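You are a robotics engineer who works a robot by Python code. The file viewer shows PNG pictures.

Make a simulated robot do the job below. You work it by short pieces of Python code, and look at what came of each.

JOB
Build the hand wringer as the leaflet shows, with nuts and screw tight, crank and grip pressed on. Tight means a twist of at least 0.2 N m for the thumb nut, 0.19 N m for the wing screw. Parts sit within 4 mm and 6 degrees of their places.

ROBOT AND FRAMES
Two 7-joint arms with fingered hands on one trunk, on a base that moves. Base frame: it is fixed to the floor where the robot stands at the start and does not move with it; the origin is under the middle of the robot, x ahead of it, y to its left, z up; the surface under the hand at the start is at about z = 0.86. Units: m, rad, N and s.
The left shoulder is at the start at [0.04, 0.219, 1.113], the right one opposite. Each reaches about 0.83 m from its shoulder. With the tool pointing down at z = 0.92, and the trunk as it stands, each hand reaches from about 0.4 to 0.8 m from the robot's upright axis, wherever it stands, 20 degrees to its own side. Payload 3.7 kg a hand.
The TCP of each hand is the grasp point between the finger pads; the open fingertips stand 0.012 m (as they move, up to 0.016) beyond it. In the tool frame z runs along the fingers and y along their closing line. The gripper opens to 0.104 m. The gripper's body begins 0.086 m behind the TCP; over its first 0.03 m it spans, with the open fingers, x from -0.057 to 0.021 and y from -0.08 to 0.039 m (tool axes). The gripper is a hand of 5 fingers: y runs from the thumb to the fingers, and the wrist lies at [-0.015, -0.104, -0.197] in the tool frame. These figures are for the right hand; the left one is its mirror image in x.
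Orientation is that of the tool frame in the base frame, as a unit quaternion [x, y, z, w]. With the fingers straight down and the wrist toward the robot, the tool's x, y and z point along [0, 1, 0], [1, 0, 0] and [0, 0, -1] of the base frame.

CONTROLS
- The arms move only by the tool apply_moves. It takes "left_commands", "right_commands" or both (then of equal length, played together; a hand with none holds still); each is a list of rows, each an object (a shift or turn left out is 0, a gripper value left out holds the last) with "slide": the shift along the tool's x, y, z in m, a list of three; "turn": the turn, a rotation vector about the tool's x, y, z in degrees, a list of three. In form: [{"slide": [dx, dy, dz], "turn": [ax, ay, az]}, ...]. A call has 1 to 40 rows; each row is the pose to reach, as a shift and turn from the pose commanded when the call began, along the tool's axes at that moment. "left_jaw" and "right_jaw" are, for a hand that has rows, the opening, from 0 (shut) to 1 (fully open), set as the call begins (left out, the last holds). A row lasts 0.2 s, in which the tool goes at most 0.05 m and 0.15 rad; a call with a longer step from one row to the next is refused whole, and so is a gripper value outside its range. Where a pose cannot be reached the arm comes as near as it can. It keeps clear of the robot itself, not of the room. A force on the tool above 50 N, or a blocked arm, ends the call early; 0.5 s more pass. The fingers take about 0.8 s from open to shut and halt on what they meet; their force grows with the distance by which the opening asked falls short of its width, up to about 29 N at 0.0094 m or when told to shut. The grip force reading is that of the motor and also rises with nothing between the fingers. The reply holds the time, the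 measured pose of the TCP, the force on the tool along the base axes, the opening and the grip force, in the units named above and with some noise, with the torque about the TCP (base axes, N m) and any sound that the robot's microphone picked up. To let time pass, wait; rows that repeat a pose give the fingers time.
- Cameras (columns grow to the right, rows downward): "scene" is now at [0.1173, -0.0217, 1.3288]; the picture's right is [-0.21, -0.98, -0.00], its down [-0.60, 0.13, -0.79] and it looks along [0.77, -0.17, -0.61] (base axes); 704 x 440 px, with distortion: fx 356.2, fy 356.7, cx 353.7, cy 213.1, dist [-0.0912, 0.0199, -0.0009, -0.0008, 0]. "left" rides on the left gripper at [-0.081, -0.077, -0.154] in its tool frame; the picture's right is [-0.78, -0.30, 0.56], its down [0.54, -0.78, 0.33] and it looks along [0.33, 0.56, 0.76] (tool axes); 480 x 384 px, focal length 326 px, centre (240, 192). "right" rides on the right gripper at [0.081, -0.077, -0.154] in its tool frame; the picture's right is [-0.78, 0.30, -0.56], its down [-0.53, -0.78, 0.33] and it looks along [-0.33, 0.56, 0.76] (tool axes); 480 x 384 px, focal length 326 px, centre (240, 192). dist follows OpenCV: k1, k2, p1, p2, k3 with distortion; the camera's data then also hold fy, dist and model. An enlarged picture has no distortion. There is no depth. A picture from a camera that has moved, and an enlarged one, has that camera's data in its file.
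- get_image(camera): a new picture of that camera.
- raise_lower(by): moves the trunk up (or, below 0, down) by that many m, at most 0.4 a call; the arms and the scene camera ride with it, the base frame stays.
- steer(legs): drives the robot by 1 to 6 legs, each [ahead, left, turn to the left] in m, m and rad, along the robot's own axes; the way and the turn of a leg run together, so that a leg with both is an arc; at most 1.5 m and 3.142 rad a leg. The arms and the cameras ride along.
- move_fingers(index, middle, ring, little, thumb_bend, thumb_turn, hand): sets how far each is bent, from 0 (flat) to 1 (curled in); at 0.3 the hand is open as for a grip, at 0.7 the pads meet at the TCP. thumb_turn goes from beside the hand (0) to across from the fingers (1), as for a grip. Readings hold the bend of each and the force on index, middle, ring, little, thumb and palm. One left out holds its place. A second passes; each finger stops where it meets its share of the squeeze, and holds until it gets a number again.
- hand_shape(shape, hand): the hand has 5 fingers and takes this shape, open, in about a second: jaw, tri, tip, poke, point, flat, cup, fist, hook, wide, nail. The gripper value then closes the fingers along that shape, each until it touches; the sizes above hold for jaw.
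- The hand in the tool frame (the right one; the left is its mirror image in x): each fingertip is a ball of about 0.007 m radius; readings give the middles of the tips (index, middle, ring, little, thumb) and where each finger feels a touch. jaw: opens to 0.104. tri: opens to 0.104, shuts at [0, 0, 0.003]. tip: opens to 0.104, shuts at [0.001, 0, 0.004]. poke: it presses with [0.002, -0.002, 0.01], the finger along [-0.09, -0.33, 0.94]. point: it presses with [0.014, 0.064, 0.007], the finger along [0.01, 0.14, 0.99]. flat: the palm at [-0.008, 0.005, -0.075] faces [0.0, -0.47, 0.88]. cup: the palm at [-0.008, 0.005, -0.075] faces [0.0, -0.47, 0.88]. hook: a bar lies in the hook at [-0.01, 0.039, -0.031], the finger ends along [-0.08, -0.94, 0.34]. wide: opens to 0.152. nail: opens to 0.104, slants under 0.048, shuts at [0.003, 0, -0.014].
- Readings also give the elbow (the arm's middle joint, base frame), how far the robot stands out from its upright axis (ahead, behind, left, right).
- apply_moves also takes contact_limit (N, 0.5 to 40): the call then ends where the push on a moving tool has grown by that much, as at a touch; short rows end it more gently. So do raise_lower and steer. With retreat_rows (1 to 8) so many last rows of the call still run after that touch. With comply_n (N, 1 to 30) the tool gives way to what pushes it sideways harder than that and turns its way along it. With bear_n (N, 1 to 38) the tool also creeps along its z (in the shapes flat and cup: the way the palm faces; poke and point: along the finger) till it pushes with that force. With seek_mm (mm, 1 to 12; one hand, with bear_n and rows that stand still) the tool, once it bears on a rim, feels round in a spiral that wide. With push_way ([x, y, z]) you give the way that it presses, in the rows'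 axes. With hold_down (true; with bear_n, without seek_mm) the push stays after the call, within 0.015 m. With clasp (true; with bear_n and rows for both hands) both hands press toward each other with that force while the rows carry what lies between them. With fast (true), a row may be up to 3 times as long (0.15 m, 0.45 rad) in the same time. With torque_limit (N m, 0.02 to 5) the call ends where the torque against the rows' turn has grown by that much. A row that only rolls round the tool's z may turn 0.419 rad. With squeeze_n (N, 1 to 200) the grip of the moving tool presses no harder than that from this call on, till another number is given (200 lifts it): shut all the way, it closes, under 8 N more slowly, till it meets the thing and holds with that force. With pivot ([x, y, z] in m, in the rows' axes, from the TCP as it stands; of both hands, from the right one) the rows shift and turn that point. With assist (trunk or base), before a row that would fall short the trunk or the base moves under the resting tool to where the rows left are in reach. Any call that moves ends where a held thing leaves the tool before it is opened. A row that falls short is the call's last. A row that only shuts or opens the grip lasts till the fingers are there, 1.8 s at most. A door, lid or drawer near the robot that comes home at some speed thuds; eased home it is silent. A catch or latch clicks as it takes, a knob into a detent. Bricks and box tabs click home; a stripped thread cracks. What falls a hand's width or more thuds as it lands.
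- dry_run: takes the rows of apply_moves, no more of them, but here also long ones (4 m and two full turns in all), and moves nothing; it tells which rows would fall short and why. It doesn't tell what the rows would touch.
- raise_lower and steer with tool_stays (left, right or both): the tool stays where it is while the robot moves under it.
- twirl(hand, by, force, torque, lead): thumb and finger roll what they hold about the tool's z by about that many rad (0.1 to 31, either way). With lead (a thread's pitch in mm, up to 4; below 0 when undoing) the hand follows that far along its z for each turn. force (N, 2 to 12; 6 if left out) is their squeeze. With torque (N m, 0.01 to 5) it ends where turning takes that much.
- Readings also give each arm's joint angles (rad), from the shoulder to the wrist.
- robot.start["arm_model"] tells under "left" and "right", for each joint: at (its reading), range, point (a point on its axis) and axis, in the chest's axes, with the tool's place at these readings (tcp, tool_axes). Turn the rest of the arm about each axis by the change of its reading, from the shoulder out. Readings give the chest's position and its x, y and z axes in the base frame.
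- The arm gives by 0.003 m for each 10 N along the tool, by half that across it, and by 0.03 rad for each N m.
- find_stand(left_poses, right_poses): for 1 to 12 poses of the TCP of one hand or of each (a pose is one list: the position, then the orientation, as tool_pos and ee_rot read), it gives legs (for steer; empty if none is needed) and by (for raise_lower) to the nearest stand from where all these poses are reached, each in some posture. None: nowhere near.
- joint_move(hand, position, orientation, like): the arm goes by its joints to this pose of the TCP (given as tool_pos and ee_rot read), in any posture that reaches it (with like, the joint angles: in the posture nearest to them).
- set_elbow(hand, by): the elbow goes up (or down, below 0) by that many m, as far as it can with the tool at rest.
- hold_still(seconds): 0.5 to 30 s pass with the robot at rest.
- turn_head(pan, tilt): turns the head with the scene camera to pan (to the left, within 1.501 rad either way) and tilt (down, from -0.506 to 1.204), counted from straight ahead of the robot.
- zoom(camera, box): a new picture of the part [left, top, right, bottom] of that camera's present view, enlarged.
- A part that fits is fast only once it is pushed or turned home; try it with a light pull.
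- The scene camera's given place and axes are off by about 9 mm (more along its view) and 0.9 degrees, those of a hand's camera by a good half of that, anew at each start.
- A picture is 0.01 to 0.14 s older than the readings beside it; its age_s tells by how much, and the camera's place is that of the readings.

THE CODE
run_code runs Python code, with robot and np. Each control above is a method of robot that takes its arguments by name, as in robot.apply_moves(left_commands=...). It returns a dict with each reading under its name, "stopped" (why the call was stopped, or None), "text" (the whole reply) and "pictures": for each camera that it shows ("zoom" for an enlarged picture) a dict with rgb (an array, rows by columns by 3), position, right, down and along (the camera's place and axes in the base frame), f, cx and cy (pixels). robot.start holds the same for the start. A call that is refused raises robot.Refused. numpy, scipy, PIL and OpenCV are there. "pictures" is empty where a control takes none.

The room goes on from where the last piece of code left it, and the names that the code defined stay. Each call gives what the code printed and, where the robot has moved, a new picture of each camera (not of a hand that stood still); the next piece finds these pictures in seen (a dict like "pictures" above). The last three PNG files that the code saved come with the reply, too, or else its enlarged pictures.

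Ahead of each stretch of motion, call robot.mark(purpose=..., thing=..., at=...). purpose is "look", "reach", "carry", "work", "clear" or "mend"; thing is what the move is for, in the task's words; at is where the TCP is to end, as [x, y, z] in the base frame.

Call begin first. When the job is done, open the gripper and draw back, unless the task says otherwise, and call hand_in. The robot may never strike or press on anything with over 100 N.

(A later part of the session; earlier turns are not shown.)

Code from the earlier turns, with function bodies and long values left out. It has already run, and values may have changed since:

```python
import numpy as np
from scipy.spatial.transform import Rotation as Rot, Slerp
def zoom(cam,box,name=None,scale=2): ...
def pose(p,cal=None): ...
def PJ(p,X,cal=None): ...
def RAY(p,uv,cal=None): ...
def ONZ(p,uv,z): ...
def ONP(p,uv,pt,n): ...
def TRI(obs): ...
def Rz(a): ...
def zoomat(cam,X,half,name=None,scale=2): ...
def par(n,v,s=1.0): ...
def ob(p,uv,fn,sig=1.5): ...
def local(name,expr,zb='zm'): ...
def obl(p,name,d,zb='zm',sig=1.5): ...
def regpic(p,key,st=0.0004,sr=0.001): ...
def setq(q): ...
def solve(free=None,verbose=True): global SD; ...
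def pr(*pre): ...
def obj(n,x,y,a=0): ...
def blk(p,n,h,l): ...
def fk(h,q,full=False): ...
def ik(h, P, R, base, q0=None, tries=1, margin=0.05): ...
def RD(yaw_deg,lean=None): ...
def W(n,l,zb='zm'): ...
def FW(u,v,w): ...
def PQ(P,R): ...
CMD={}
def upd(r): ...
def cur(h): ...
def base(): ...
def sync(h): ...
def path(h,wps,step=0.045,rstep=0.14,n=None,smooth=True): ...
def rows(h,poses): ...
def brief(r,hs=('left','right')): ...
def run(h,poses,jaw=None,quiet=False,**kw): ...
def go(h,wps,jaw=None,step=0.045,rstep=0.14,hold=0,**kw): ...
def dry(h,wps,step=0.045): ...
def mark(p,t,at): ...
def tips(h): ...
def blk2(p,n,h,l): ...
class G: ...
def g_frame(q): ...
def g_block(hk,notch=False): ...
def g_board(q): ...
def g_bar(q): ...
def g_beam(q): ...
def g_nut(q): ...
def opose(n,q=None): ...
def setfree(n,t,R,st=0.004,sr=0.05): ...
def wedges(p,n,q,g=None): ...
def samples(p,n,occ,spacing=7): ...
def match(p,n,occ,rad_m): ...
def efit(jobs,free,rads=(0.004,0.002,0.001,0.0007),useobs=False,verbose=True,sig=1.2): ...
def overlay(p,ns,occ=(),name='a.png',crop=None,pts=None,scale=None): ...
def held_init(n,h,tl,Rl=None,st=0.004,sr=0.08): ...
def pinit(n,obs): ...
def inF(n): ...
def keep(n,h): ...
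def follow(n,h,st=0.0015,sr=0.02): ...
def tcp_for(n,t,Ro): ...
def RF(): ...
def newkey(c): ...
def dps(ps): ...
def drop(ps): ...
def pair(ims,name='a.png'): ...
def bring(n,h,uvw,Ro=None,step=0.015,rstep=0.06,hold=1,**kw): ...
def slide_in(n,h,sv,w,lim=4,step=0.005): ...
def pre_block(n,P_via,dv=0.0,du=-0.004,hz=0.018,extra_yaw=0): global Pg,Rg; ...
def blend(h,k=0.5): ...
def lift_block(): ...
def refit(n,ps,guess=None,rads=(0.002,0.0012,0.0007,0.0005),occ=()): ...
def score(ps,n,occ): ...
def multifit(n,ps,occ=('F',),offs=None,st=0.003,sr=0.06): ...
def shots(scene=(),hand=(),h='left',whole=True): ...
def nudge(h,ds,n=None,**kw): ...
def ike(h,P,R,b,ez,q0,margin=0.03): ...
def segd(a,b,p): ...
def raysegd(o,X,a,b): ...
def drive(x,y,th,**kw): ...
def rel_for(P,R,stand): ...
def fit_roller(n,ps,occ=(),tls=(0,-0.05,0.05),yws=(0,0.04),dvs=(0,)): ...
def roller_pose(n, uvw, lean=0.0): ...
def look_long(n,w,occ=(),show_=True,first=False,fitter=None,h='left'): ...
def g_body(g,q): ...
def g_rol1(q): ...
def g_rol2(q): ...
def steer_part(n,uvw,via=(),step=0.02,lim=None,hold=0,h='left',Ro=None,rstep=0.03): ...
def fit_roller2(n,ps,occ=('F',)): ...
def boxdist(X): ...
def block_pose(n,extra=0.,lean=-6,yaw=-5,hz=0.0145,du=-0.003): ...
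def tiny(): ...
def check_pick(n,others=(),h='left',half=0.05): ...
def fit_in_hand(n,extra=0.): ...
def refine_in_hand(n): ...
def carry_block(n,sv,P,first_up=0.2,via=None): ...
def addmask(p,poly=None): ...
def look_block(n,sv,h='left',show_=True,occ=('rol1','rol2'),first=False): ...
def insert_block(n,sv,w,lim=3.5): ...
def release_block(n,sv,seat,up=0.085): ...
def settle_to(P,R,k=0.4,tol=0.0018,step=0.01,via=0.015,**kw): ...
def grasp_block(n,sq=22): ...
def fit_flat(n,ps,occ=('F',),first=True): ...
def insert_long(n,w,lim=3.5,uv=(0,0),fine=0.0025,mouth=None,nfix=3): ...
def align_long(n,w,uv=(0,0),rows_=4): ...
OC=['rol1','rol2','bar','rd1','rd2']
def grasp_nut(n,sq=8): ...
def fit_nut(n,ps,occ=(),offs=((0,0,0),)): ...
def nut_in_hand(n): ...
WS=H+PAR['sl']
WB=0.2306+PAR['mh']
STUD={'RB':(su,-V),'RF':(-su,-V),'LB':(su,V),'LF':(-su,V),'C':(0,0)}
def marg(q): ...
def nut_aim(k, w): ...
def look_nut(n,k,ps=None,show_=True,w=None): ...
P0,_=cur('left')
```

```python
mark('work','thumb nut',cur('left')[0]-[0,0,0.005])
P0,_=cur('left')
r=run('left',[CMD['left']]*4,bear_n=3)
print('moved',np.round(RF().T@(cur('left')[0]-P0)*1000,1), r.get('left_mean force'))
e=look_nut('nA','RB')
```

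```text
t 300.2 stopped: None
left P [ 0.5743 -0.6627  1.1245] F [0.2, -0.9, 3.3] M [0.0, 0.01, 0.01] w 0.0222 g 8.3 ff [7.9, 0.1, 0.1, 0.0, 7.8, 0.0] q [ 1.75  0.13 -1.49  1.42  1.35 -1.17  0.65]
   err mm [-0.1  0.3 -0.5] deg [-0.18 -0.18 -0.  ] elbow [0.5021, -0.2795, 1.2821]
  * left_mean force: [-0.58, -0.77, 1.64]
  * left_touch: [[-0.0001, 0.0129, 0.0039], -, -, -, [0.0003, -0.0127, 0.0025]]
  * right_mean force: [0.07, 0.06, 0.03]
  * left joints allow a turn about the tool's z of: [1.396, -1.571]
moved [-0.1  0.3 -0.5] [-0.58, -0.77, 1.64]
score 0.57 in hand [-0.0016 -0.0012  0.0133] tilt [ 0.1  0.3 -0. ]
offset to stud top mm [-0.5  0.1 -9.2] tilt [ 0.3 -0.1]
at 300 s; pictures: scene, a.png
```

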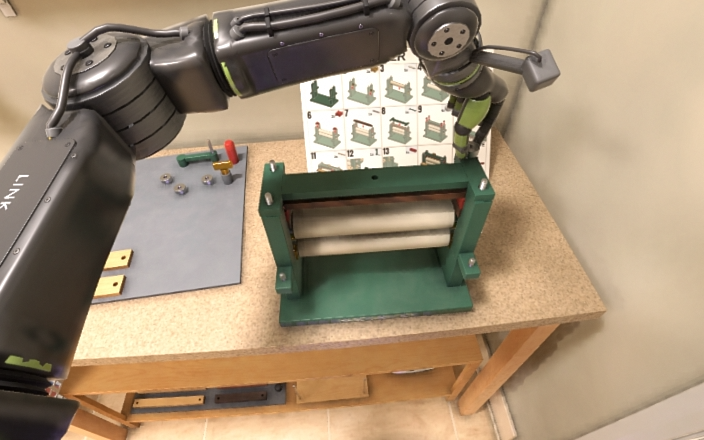

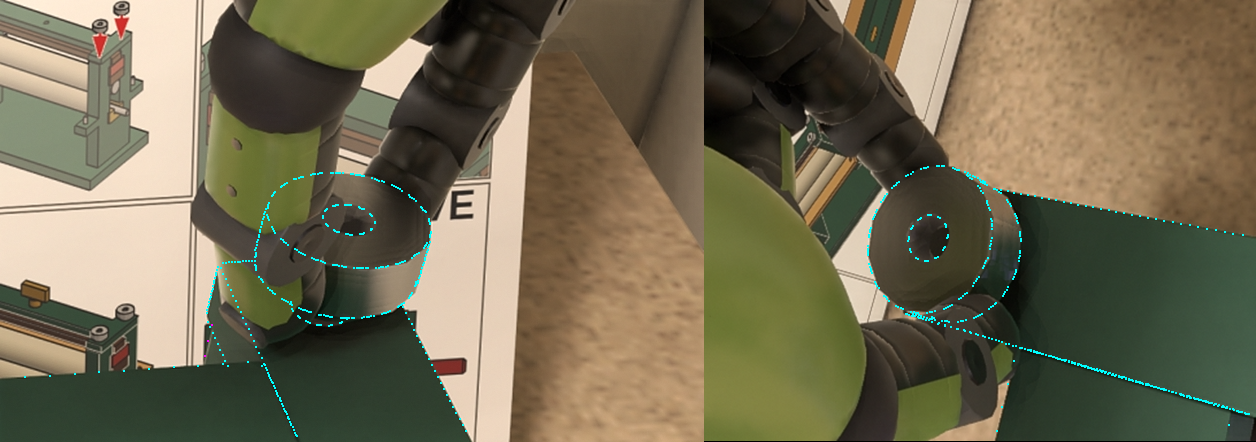

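```python
P0,_=cur('left')
r=upd(robot.twirl(hand='left',by=12.5,force=7,torque=0.27,lead=1.25)); brief(r,('left',)); sync('left')
print(r['text'][-900:])
print('moved',np.round(RF().T@(cur('left')[0]-P0)*1000,1))
e=look_nut('nA','RB')
```

```text
t 338.2 stopped: None
left P [ 0.573  -0.6627  1.1198] F [0.5, -0.4, 0.5] M [-0.01, 0.0, -0.01] w 0.0312 g 0.1 ff [0.0, 0.0, 0.0, 0.1, 0.0, 0.0] q [ 1.74  0.13 -1.5   1.42  1.35 -1.16  0.65]
   err mm [-1.3  0.  -4.7] deg [0.18 0.18 0.  ] elbow [0.4979, -0.2793, 1.2801]
  * fingers rolled: 12.462
  * strokes: 19
 [0.1662, -0.7172, 0.6481]
right_ee_rot: [0.563, -0.542, 0.279, -0.559]
right_contact_force: [-0.1, -0.3, 0.2]
right_moment: [0.01, -0.01, 0.02]
right_width: 0.1035
right_gripper_force: 0.0
right_shape: jaw
right_bend: [0.3, 0.3, 0.3, 0.3, 0.3, 0.97]
right_finger forces: [0.0, 0.1, 0.0, 0.0, 0.0, 0.0]
right_fingertips: [[0.0062, 0.0578, 0.0028], [-0.0111, 0.0594, 0.0043], [-0.027, 0.0586, -0.0007], [-0.0434, 0.0569, -0.0188], [0.0002, -0.0584, 0.0026]]
right_joint angles: [-0.712, -0.086, 0.63, 1.583, -1.916, 1.194, -1.599]
right_elbow: [-0.0985, -0.5854, 0.9728]
trunk travel left (down, up): [-0.461, 0.01]
robot x, y, heading: [0.1006, -0.4239, -0.245]
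stands out: [0.575, 0.298, 0.301, 0.431]
chest position: [0.1025, -0.4259, 1.2242]
chest axes: [[0.9693, -0.2457, -0.0006], [0.2457, 0.9693, 0.0009], [0.0004, -0.001, 1.0]]
head pan, tilt: [0.119, 0.822]
fingers rolled: 12.462
strokes: 19
moved [-1.3 -0.1 -4.7]
score 0.72 in hand [-0.0006 -0.0004  0.0121] tilt [-0.4  0.2  0. ]
offset to stud top mm [ -0.6   0.  -12.7] tilt [0.2 0.4]
at 338 s; pictures: scene, left, a.png
```

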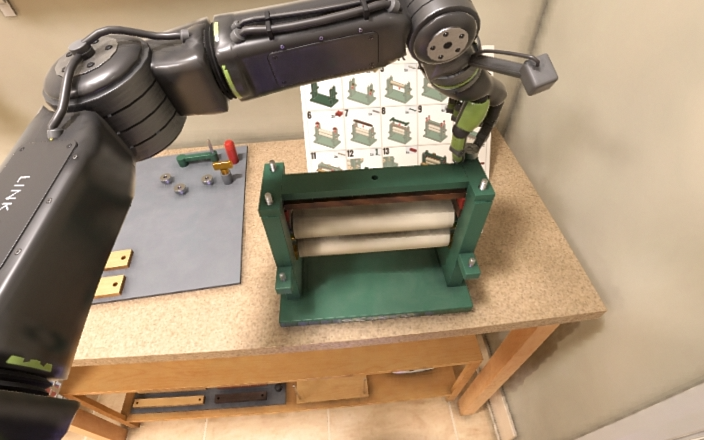

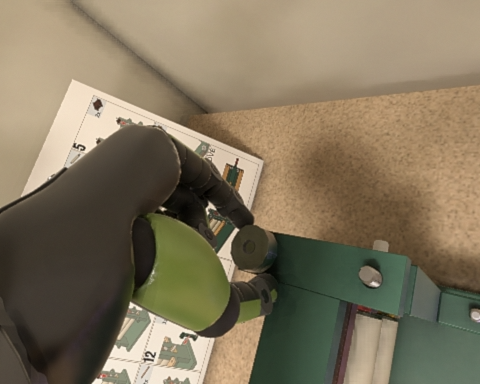

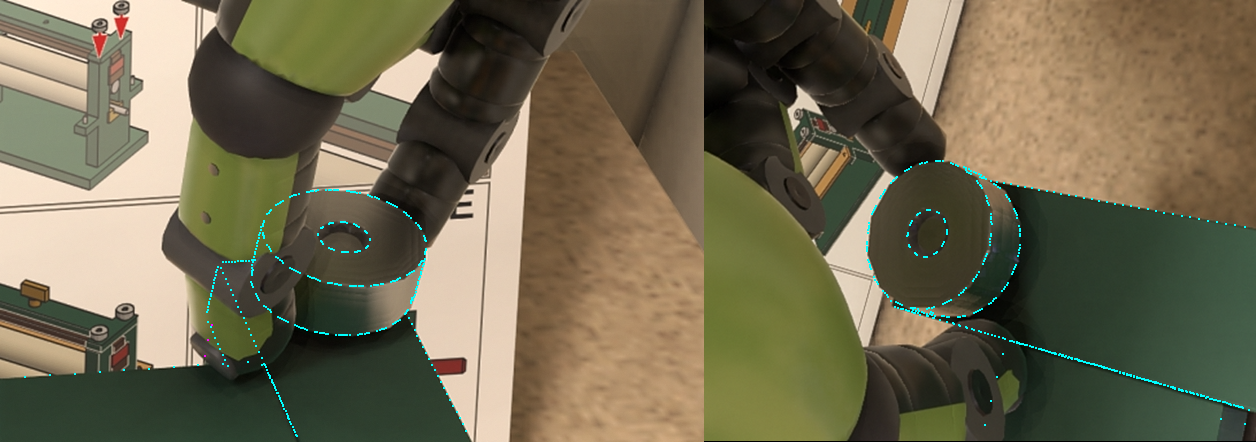

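```python
P0,_=cur('left')
r=upd(robot.twirl(hand='left',by=14,force=7,torque=0.27,lead=0.6)); brief(r,('left',)); sync('left')
print('moved',np.round(RF().T@(cur('left')[0]-P0)*1000,1))
e=look_nut('nA','RB')
```

```text
t 401.1 stopped: None
left P [ 0.5774 -0.6713  1.1108] F [0.6, 0.7, -0.3] M [0.04, -0.02, 0.0] w 0.0501 g 0.1 ff [0.0, 0.0, 0.0, 0.1, 0.1, 0.0] q [ 1.5  -0.06 -1.04  0.9   1.63 -1.47 -0.81]
   err mm [ 4.4 -8.6 -9. ] deg [ -0.27  -1.23 -58.6 ] elbow [0.4877, -0.336, 1.2158]
  * left_mean force: [0.8, -0.05, 3.04]
  * right_mean force: [-0.08, 0.06, -0.05]
  * fingers rolled: 9.477
  * strokes: 14
moved [ 5.  -8.2 -9. ]
score 0.74 in hand [-0.0072 -0.0059  0.0039] tilt [ 0.8  0.6 -0. ]
offset to stud top mm [  0.3  -0.3 -13.8] tilt [ 0.5 -0.8]
at 401 s; pictures: scene, left, a.png
```

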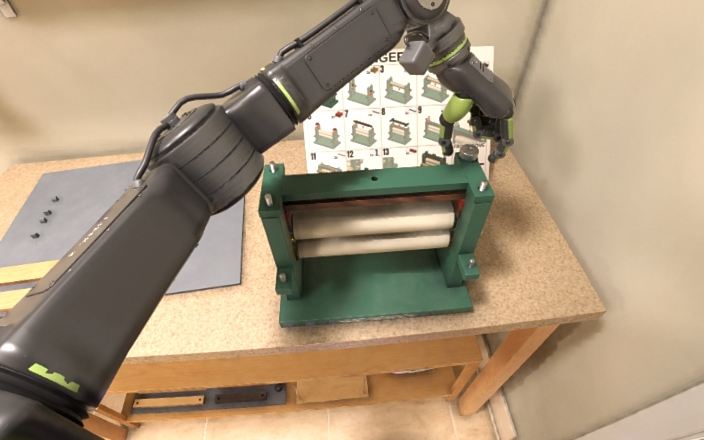

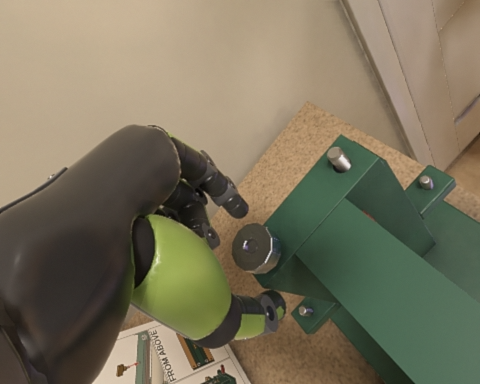

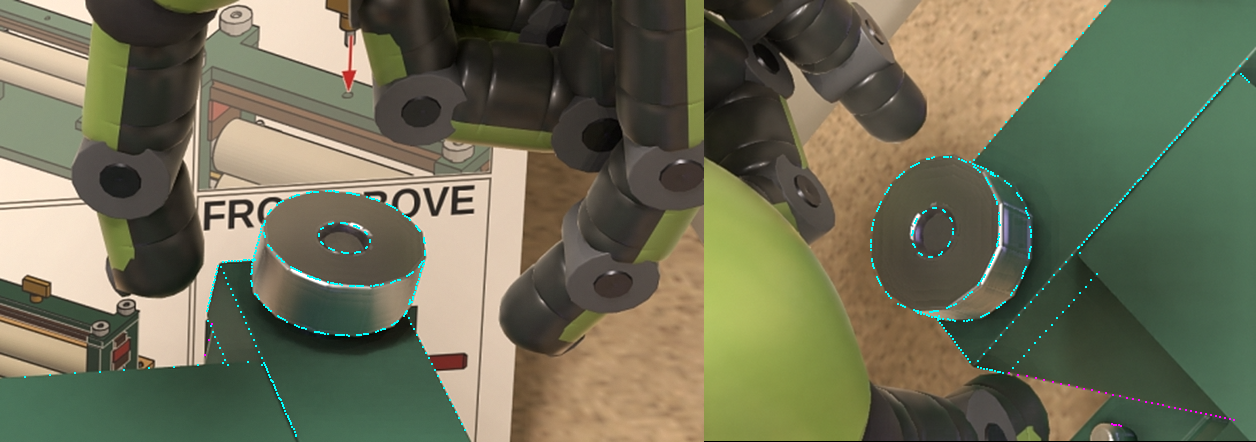

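```python
print(r['text']); print([k for k in r])
```

```text
clock: 401.1
left_tool_pos: [0.5774, -0.6713, 1.1108]
left_ee_rot: [0.979, -0.203, 0.011, 0.004]
left_contact_force: [0.6, 0.7, -0.3]
left_mean force: [0.8, -0.05, 3.04]
left_moment: [0.04, -0.02, 0.0]
left_width: 0.0501
left_gripper_force: 0.1
left_shape: tip
left_bend: [0.51, 0.93, 0.95, 0.96, 0.5, 1.0]
left_finger forces: [0.0, 0.0, 0.0, 0.1, 0.1, 0.0]
left_fingertips: [[0.0002, 0.0308, 0.0042], [0.0085, -0.0037, -0.0473], [0.0253, -0.0068, -0.0556], [0.0359, -0.0092, -0.0618], [-0.0006, -0.033, 0.0033]]
left_joint angles: [1.499, -0.063, -1.042, 0.897, 1.628, -1.47, -0.808]
left_elbow: [0.4877, -0.336, 1.2158]
right_tool_pos: [0.1662, -0.7173, 0.6481]
right_ee_rot: [0.563, -0.542, 0.278, -0.558]
right_contact_force: [0.9, -0.7, -0.2]
right_mean force: [-0.08, 0.06, -0.05]
right_moment: [0.0, 0.03, -0.02]
right_width: 0.1035
right_gripper_force: 0.1
right_shape: jaw
right_bend: [0.3, 0.3, 0.3, 0.3, 0.3, 0.97]
right_finger forces: [0.0, 0.0, 0.0, 0.0, 0.0, 0.0]
right_fingertips: [[0.0062, 0.0578, 0.0028], [-0.0111, 0.0594, 0.0043], [-0.027, 0.0586, -0.0007], [-0.0434, 0.0569, -0.0188], [0.0002, -0.0584, 0.0026]]
right_joint angles: [-0.709, -0.084, 0.63, 1.573, -1.916, 1.19, -1.604]
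right_elbow: [-0.0976, -0.5851, 0.9754]
trunk travel left (down, up): [-0.463, 0.008]
robot x, y, heading: [0.1006, -0.4239, -0.245]
stands out: [0.603, 0.296, 0.278, 0.431]
chest position: [0.1019, -0.4265, 1.2256]
chest axes: [[0.9693, -0.2457, -0.0009], [0.2457, 0.9693, 0.0011], [0.0006, -0.0013, 1.0]]
head pan, tilt: [0.119, 0.822]
fingers rolled: 9.477
strokes: 14
['stopped', 'text', 'clock', 'left_tool_pos', 'left_ee_rot', 'left_contact_force', 'left_mean force', 'left_moment', 'left_width', 'left_gripper_force', 'left_shape', 'left_bend', 'left_finger forces', 'left_fingertips', 'left_joint angles', 'left_elbow', 'right_tool_pos', 'right_ee_rot', 'right_contact_force', 'right_mean force', 'right_moment', 'right_width', 'right_gripper_force', 'right_shape', 'right_bend', 'right_finger forces', 'right_fingertips', 'right_joint angles', 'right_elbow', 'trunk travel left (down, up)', 'robot x, y, heading', 'stands out', 'chest position', 'chest axes', 'head pan, tilt', 'fingers rolled', 'strokes', 'pictures']
at 401 s; pictures: none, as the robot has not moved
```

```python
mark('mend','thumb nut',FW(*STUD['RB'],WB+0.014))
P0,R0_=cur('left'); Rn=RD(-55)
Pc=FW(*STUD['RB'],WB+0.014)
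r=go('left',[(P0+[-0.001,0.002,0.014],RD(-113)),(Pc+[0,0,0.006],RD(-100)),(Pc+[0,0,0.006],RD(-62))],step=0.008,rstep=0.13)
r=go('left',[(Pc+[0,0,0.001],Rn)],step=0.004,rstep=0.06,hold=1,contact_limit=3)
def look_fixed(n,k,show_=True,w=None,half=0.035):
    ps=shots(scene=[(FW(*STUD[k],w or WS),half),(FW(0,0,0.2),0.16)],hand=[(180,175,350,311),(0,0,480,384)])
    for p in ps:
        if p['cam']=='left': addmask(p)
    efit([(p,['F','beam'],OC+[n]) for p in ps],dps(ps),rads=(0.003,0.0015,0.001,0.0007),verbose=False)
    for p in ps: p.pop('mask',None)
    if show_: pair([overlay(ps[0],['F','beam',n],OC,name=None,scale=1,pts=[cur('left')[0]]),overlay(ps[2],['F','beam',n],OC,name=None,scale=1.15)],'a.png')
    print('dp',[np.round(p['dp']*1000,1) for p in (ps[0],ps[2])])
    # TCP as the hand camera's fit implies it
    p=ps[3]; o,Rc=pose(p); d=p['dp'].copy(); p['dp']=np.zeros(6); o0,Rc0=pose(p); p['dp']=d
    P,R=cur('left'); Pv=o+Rc@Rc0.T@(P-o0)
    print('TCP-stud by readings',np.round(RF().T@(P-FW(*STUD[k],WB))*1000,1),'by hand camera',np.round(RF().T@(Pv-FW(*STUD[k],WB))*1000,1))
    drop(ps); return RF().T@(Pv-FW(*STUD[k],WB))
setfree('nA',FW(*STUD['RB'],WB),np.eye(3))
d=look_fixed('nA','RB')
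```

```text
t 403.4 stopped: None
left P [ 0.5747 -0.6621  1.1261] F [-0.2, -0.5, -0.7] M [-0.02, 0.01, 0.01] w 0.0500 g 0.0 ff [0.0, 0.1, 0.0, 0.1, 0.0, 0.1] q [ 1.58  0.12 -1.26  1.41  1.24 -1.29  0.45]
   err mm [ 1.8  0.7 -0.6] deg [-0.03 -0.36  0.13] elbow [0.506, -0.2876, 1.2377]
  * left joints allow a turn about the tool's z of: [1.222, -1.745]
t 404.3 stopped: None
left P [ 0.5733 -0.6611  1.1223] F [-0.2, -0.4, 0.0] M [-0.04, -0.01, -0.01] w 0.0500 g 0.1 ff [0.0, 0.1, 0.1, 0.1, 0.0, 0.0] q [ 1.58  0.11 -1.28  1.43  1.18 -1.32  0.6 ]
   err mm [0.4 1.7 0.6] deg [ 0.07 -0.22  0.02] elbow [0.5051, -0.2852, 1.2381]
  * left joints allow a turn about the tool's z of: [1.396, -1.571]
dp [array([-0.1, -0.1, -0.3,  0.4, -0.1,  0.1]), array([ 0.8,  0.2,  0.7,  0.1,  0.7, -1.1])]
TCP-stud by readings [ 0.3  1.7 15.6] by hand camera [-0.1  1.4 14.5]
at 404 s; pictures: scene, left, a.png
```

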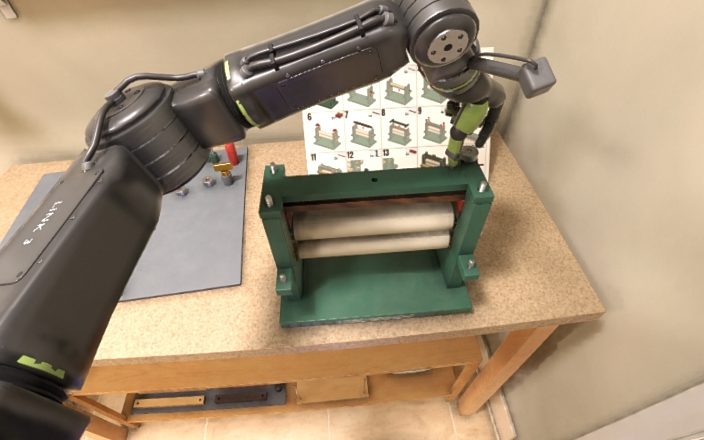

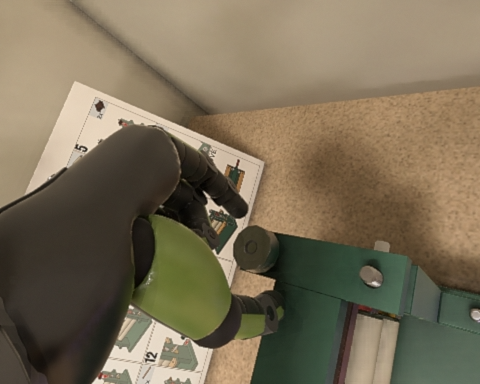

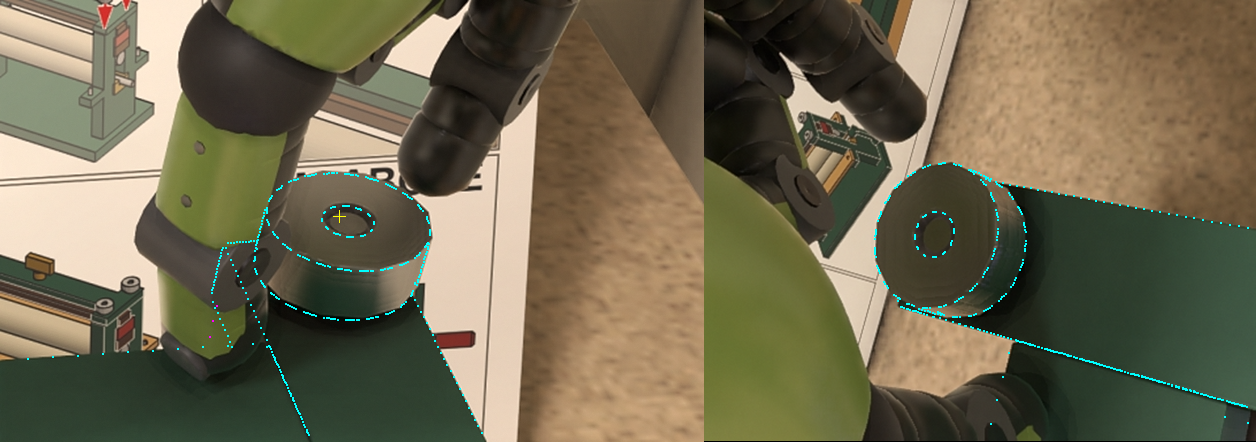

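```python
mark('work','thumb nut',FW(*STUD['RB'],WB+0.0137))
r=nudge('left',[[0,-0.0010,-0.0012]],quiet=True)
r=run('left',[CMD['left']]*3,jaw=0.0,squeeze_n=24)
print(r['left_fingertips'])
pz=zoom('left',[180,175,350,311],'a.png',scale=2)
```

```text
t 407.3 stopped: None
left P [ 0.5734 -0.6629  1.1193] F [0.6, -0.2, 0.2] M [0.02, -0.01, 0.05] w 0.0216 g 24.3 ff [21.4, 0.0, 0.0, 0.0, 20.1, 0.0] q [ 1.58  0.11 -1.29  1.43  1.17 -1.32  0.6 ]
   err mm [ 0.6  0.9 -1.2] deg [ 0.1  -0.33 -0.09] elbow [0.5029, -0.2881, 1.2382]
  * left_mean force: [0.59, -0.28, -0.03]
  * left_touch: [[-0.0005, 0.0126, 0.0027], -, -, -, [0.0002, -0.013, 0.0027]]
  * right_mean force: [0.08, 0.05, 0.1]
  * left joints allow a turn about the tool's z of: [1.396, -1.571]
[[0.0001, 0.0174, 0.0026], [0.0084, -0.0042, -0.0559], [0.0248, -0.0064, -0.0623], [0.0357, -0.0069, -0.0682], [-0.0018, -0.0175, 0.0018]]
at 407 s; pictures: scene, left, a.png
```

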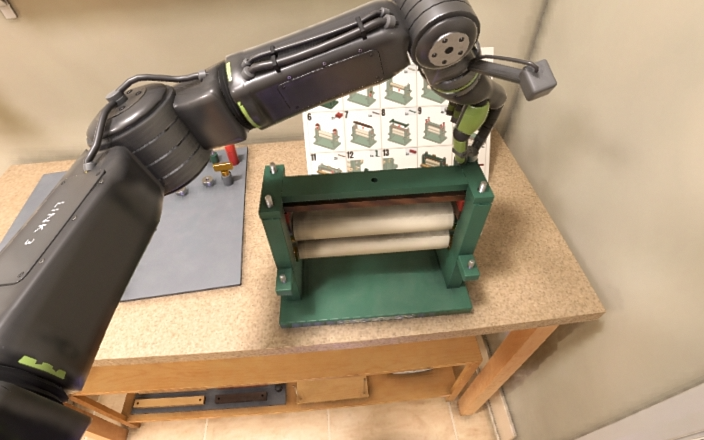

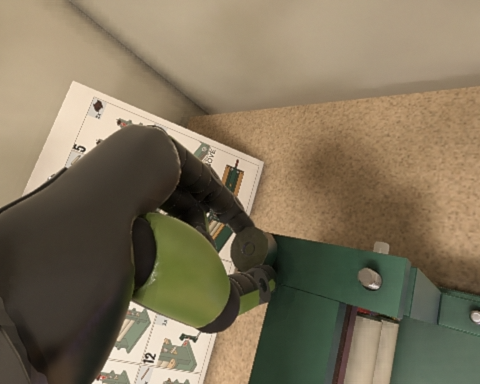

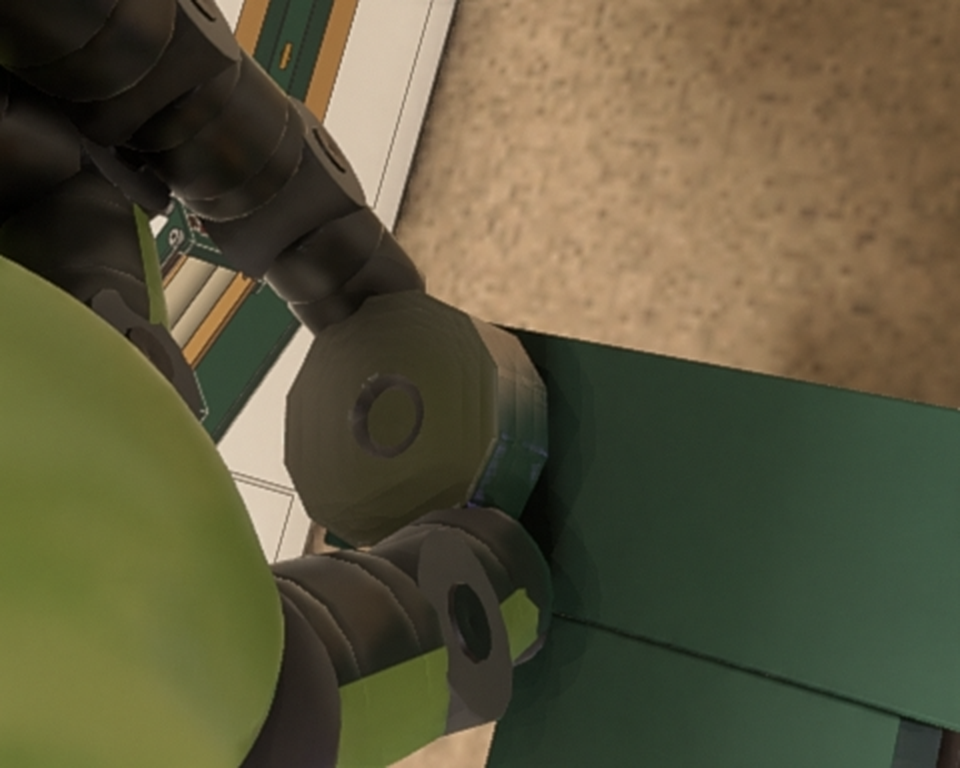

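```python
def wrench(h='left',n=12):
    M=[];F=[];Pp=[]
    for i in range(n):
        r=robot.get_image(camera=h)
        if h+'_moment' not in r: return None
        M.append(r[h+'_moment']);F.append(r[h+'_contact_force']);Pp.append(r[h+'_tool_pos'])
    return np.mean(F,0),np.mean(M,0),np.std(M,0),np.mean(Pp,0)
print(wrench())
def twist(deg,lim,per=1.0,h='left',**kw):
    P,R=CMD[h]; N=int(np.ceil(abs(deg)/per))
    poses=[(P,R@Rz(np.radians(deg*(i+1)/N))) for i in range(N)]
    R_0=cur(h)[1]
    r=run(h,poses,torque_limit=lim,**kw)
    print('turned',np.round(np.degrees(Rot.from_matrix(R_0.T@cur(h)[1]).as_rotvec()),1),r[h+'_fingertips'][0],r[h+'_fingertips'][4])
    return r
r=twist(20,0.26)
print(wrench())
pz2=zoom('left',[180,175,350,311],'a.png',scale=2)
```

```text
None
t 412.0 stopped: None
left P [ 0.5778 -0.6622  1.1203] F [8.1, 1.6, -1.0] M [-0.02, -0.04, 0.18] w 0.0211 g 23.6 ff [24.5, 0.0, 0.0, 0.0, 20.5, 0.0] q [ 1.54  0.12 -1.21  1.34  1.35 -1.26  0.15]
   err mm [ 5.   1.6 -0.2] deg [-0.21 -0.14  0.87] elbow [0.5047, -0.2828, 1.2233]
  * left_touch: [[-0.0019, 0.0131, 0.0038], -, -, -, [-0.0006, -0.0124, 0.0022]]
  * left joints allow a turn about the tool's z of: [1.047, -1.92]
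turned [-0.2 -0.3 19. ] [-0.0002, 0.0163, 0.0036] [0.0001, -0.0167, 0.0019]
None
at 412 s; pictures: scene, left, a.png
```

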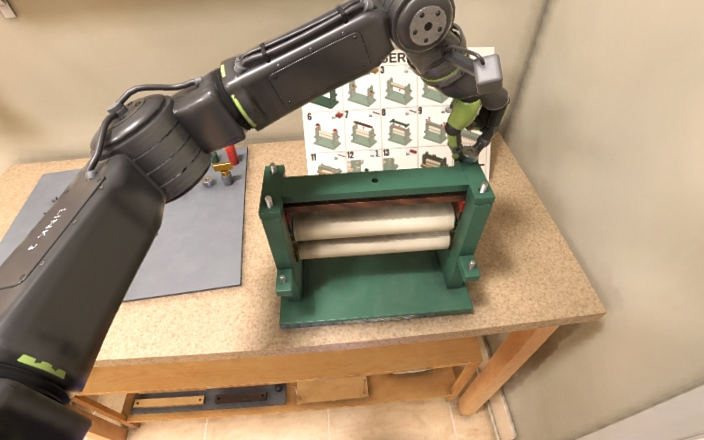

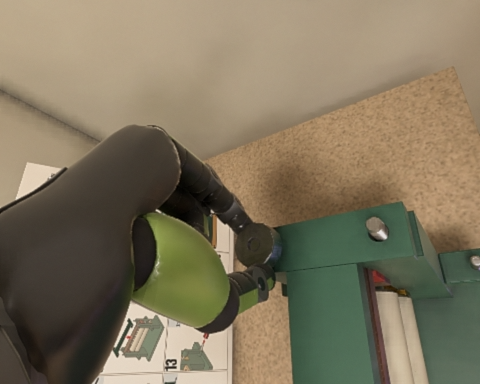

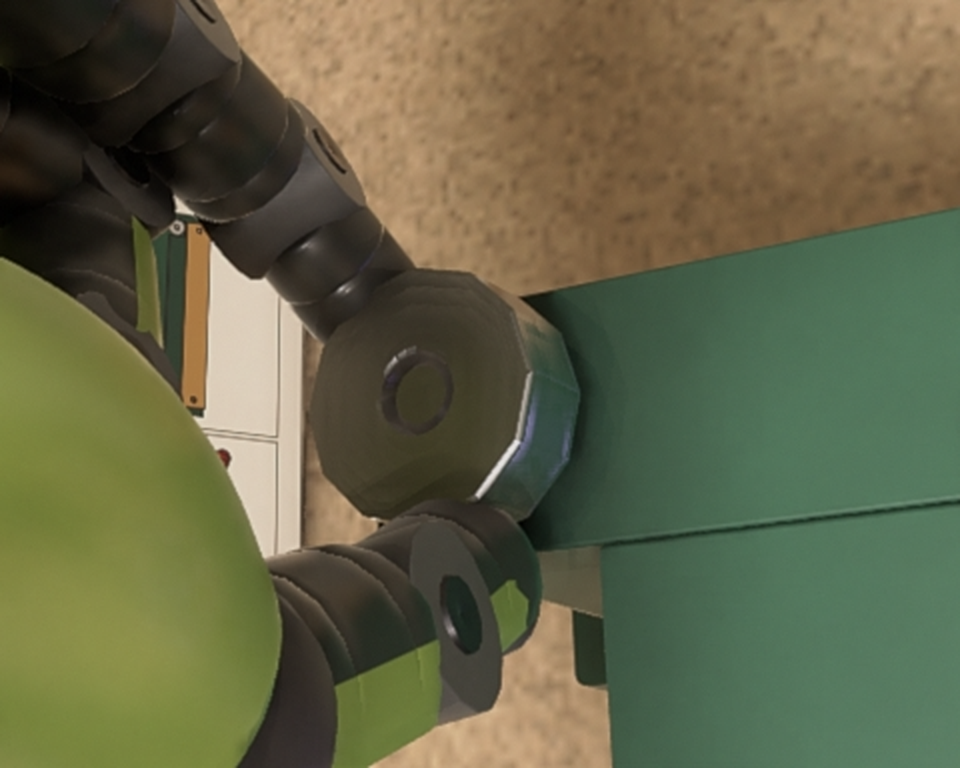

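```python
mark('mend','thumb nut',FW(*STUD['RB'],WB+0.0137))
Pc=FW(*STUD['RB'],WB+0.0137)
r=run('left',[CMD['left']],jaw=0.42,quiet=True)
r=go('left',[(Pc+[0,0,0.006],RD(-70)),(Pc+[0,0,0.006],RD(-50))],step=0.006,rstep=0.12,quiet=True)
r=upd(robot.hand_shape(shape='tri',hand='left')); brief(r,('left',)); print(r['left_fingertips'])
r=run('left',[CMD['left']],jaw=0.40,squeeze_n=200); print(r['left_fingertips'])
d=look_fixed('nA','RB')
```

```text
t 416.8 stopped: None
left P [ 0.5733 -0.6624  1.128 ] F [0.2, 0.3, 0.4] M [-0.02, -0.02, 0.0] w 0.0950 g 0.1 ff [0.0, 0.1, 0.0, 0.0, 0.1, 0.1] q [ 1.59  0.09 -1.28  1.44  1.13 -1.37  0.7 ]
   err mm [0.4 0.4 1.6] deg [0.   0.   0.24] elbow [0.5048, -0.2915, 1.2433]
[[-0.0058, 0.0572, 0.003], [0.0091, 0.0518, 0.0035], [0.0251, -0.0066, -0.0562], [0.0373, -0.0086, -0.0619], [0.0009, -0.0593, 0.0023]]
t 418.6 stopped: None
left P [ 0.5734 -0.6623  1.128 ] F [0.6, -0.8, -0.2] M [0.04, -0.01, 0.03] w 0.0411 g 0.0 ff [0.0, 0.1, 0.1, 0.0, 0.1, 0.0] q [ 1.59  0.09 -1.28  1.44  1.13 -1.37  0.7 ]
   err mm [0.5 0.5 1.6] deg [0.   0.   0.24] elbow [0.5048, -0.2915, 1.2433]
  * left_mean force: [-0.16, 0.05, -0.05]
  * right_mean force: [0.06, 0.06, 0.17]
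  * left joints allow a turn about the tool's z of: [1.396, -1.571]
[[-0.0083, 0.028, 0.0042], [0.009, 0.0282, 0.0041], [0.0248, -0.0064, -0.0554], [0.0358, -0.0088, -0.0624], [0.0001, -0.0284, 0.0031]]
dp [array([ 0.1, -0.1, -0.2,  0.2, -0.3,  0.7]), array([-0.2, -0.5,  0.8,  1.1, -0.8,  0. ])]
TCP-stud by readings [ 0.5  0.5 21.3] by hand camera [ 1.4 -0.2 21.2]
at 419 s; pictures: scene, left, a.png
```

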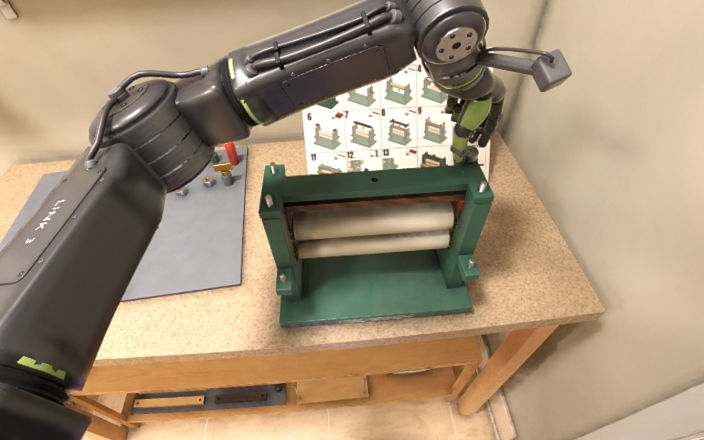

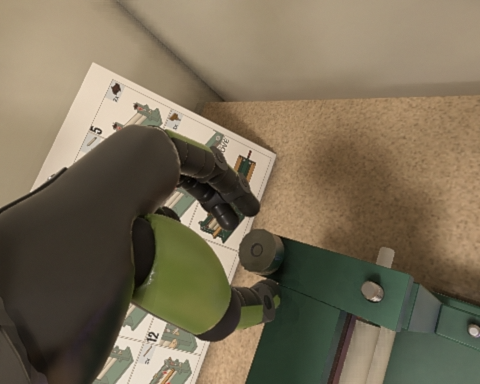

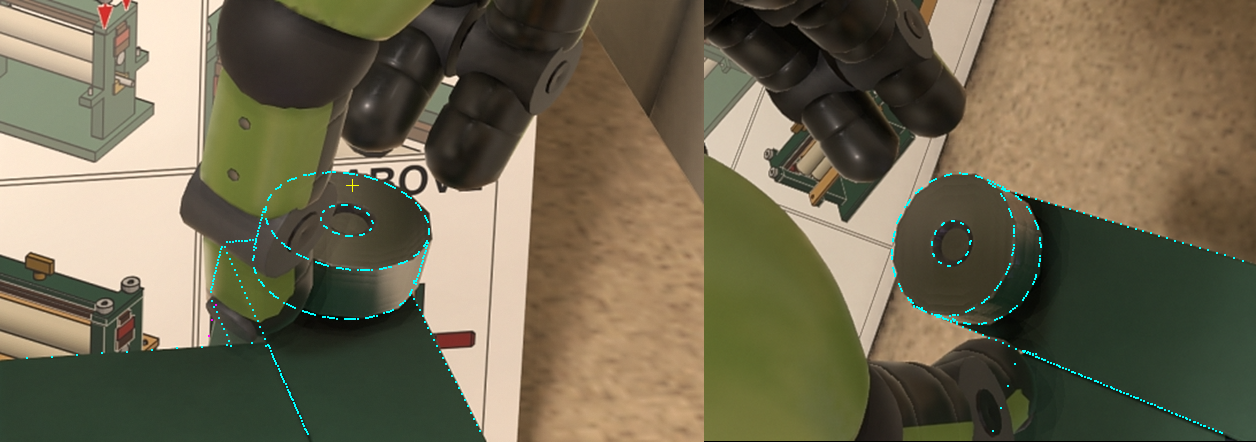

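```python
mark('work','thumb nut',FW(*STUD['RB'],WB+0.0137))
r=nudge('left',[[-0.0006,0.0003,-0.003],[-0.0012,0.0005,-0.0055],[-0.0012,0.0005,-0.0072]],contact_limit=3)
r=run('left',[CMD['left']]*2,jaw=0.0,squeeze_n=200); print(r['left_fingertips'])
pz=zoom('left',[180,175,350,311],'a.png',scale=2)
```

```text
t 419.7 stopped: None
left P [ 0.5728 -0.6614  1.1209] F [-0.9, -0.5, 0.5] M [-0.01, 0.01, 0.01] w 0.0409 g 0.1 ff [0.1, 0.1, 0.0, 0.1, 0.1, 0.1] q [ 1.58  0.1  -1.28  1.45  1.12 -1.37  0.71]
   err mm [1.1 0.8 1.7] deg [0.   0.   0.24] elbow [0.5022, -0.287, 1.2363]
  * left joints allow a turn about the tool's z of: [1.571, -1.571]
t 421.6 stopped: None
left P [ 0.5727 -0.6617  1.1208] F [-0.5, -0.9, 0.0] M [-0.04, 0.01, 0.0] w 0.0167 g 29.3 ff [13.8, 13.1, 0.0, 0.0, 25.8, 0.0] q [ 1.58  0.1  -1.28  1.45  1.12 -1.36  0.71]
   err mm [1.  0.5 1.6] deg [0.   0.   0.24] elbow [0.5022, -0.287, 1.2363]
  * left_mean force: [0.21, -0.12, 0.11]
  * left_touch: [[-0.007, 0.0129, 0.0038], [0.0075, 0.0116, 0.0036], -, -, [0.0004, -0.0115, 0.0029]]
  * right_mean force: [0.15, 0.11, -0.16]
  * left joints allow a turn about the tool's z of: [1.571, -1.571]
[[-0.0093, 0.0171, 0.004], [0.0087, 0.0161, 0.0036], [0.0243, -0.0073, -0.0609], [0.0359, -0.0081, -0.0667], [-0.0017, -0.0164, 0.003]]
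at 422 s; pictures: scene, left, a.png
```

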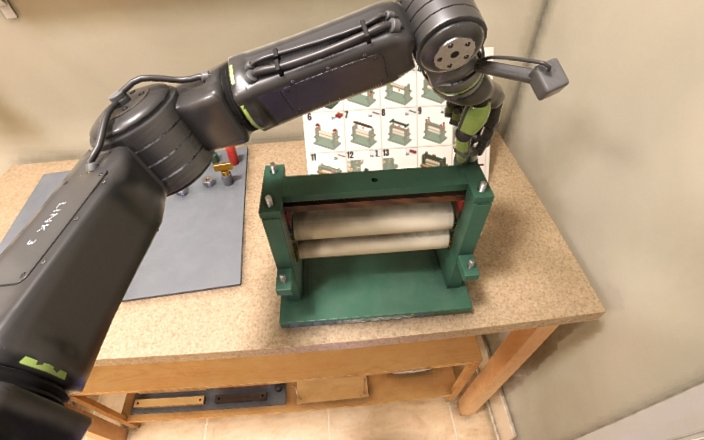

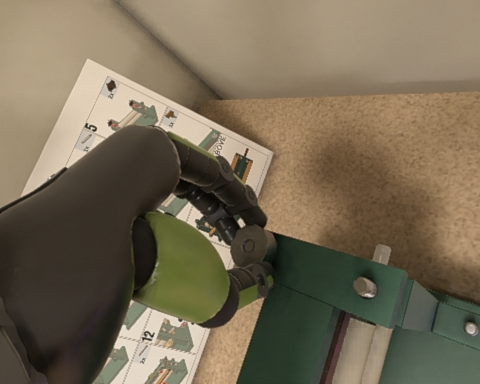

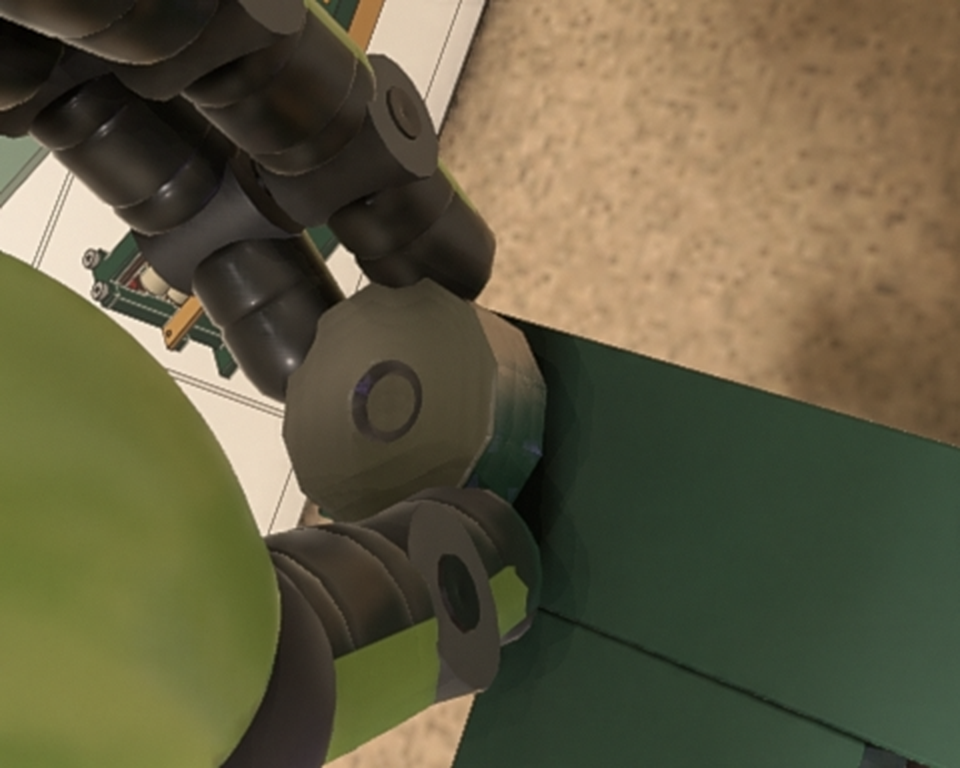

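```python
r=twist(24,0.27,per=2.0)
pz2=zoom('left',[180,175,350,311],'a.png',scale=2)
```

```text
t 426.0 stopped: stopped in row 10 (left hand): the torque grew by the amount asked; the commanded pose is now the measured one
left P [ 0.5736 -0.662   1.1211] F [0.9, -1.0, 1.1] M [-0.01, 0.0, 0.26] w 0.0160 g 29.0 ff [14.5, 18.6, 0.0, 0.1, 28.1, 0.0] q [ 1.55  0.12 -1.24  1.39  1.29 -1.27  0.31]
   err mm [1.9 0.2 1.9] deg [-0.18 -0.37  6.37] elbow [0.5041, -0.2831, 1.2289]
  * left_touch: [[-0.0096, 0.0127, 0.0043], [0.0068, 0.0118, 0.0034], -, -, [-0.0021, -0.0118, 0.0031]]
  * left joints allow a turn about the tool's z of: [1.222, -1.92]
  * stopped in row 10 (left hand): the torque grew by the amount asked; the commanded pose is now the measured one
turned [-0.3  0.2 17.9] [-0.0099, 0.0166, 0.0044] [-0.0018, -0.0156, 0.0037]
at 426 s; pictures: scene, left, a.png
```

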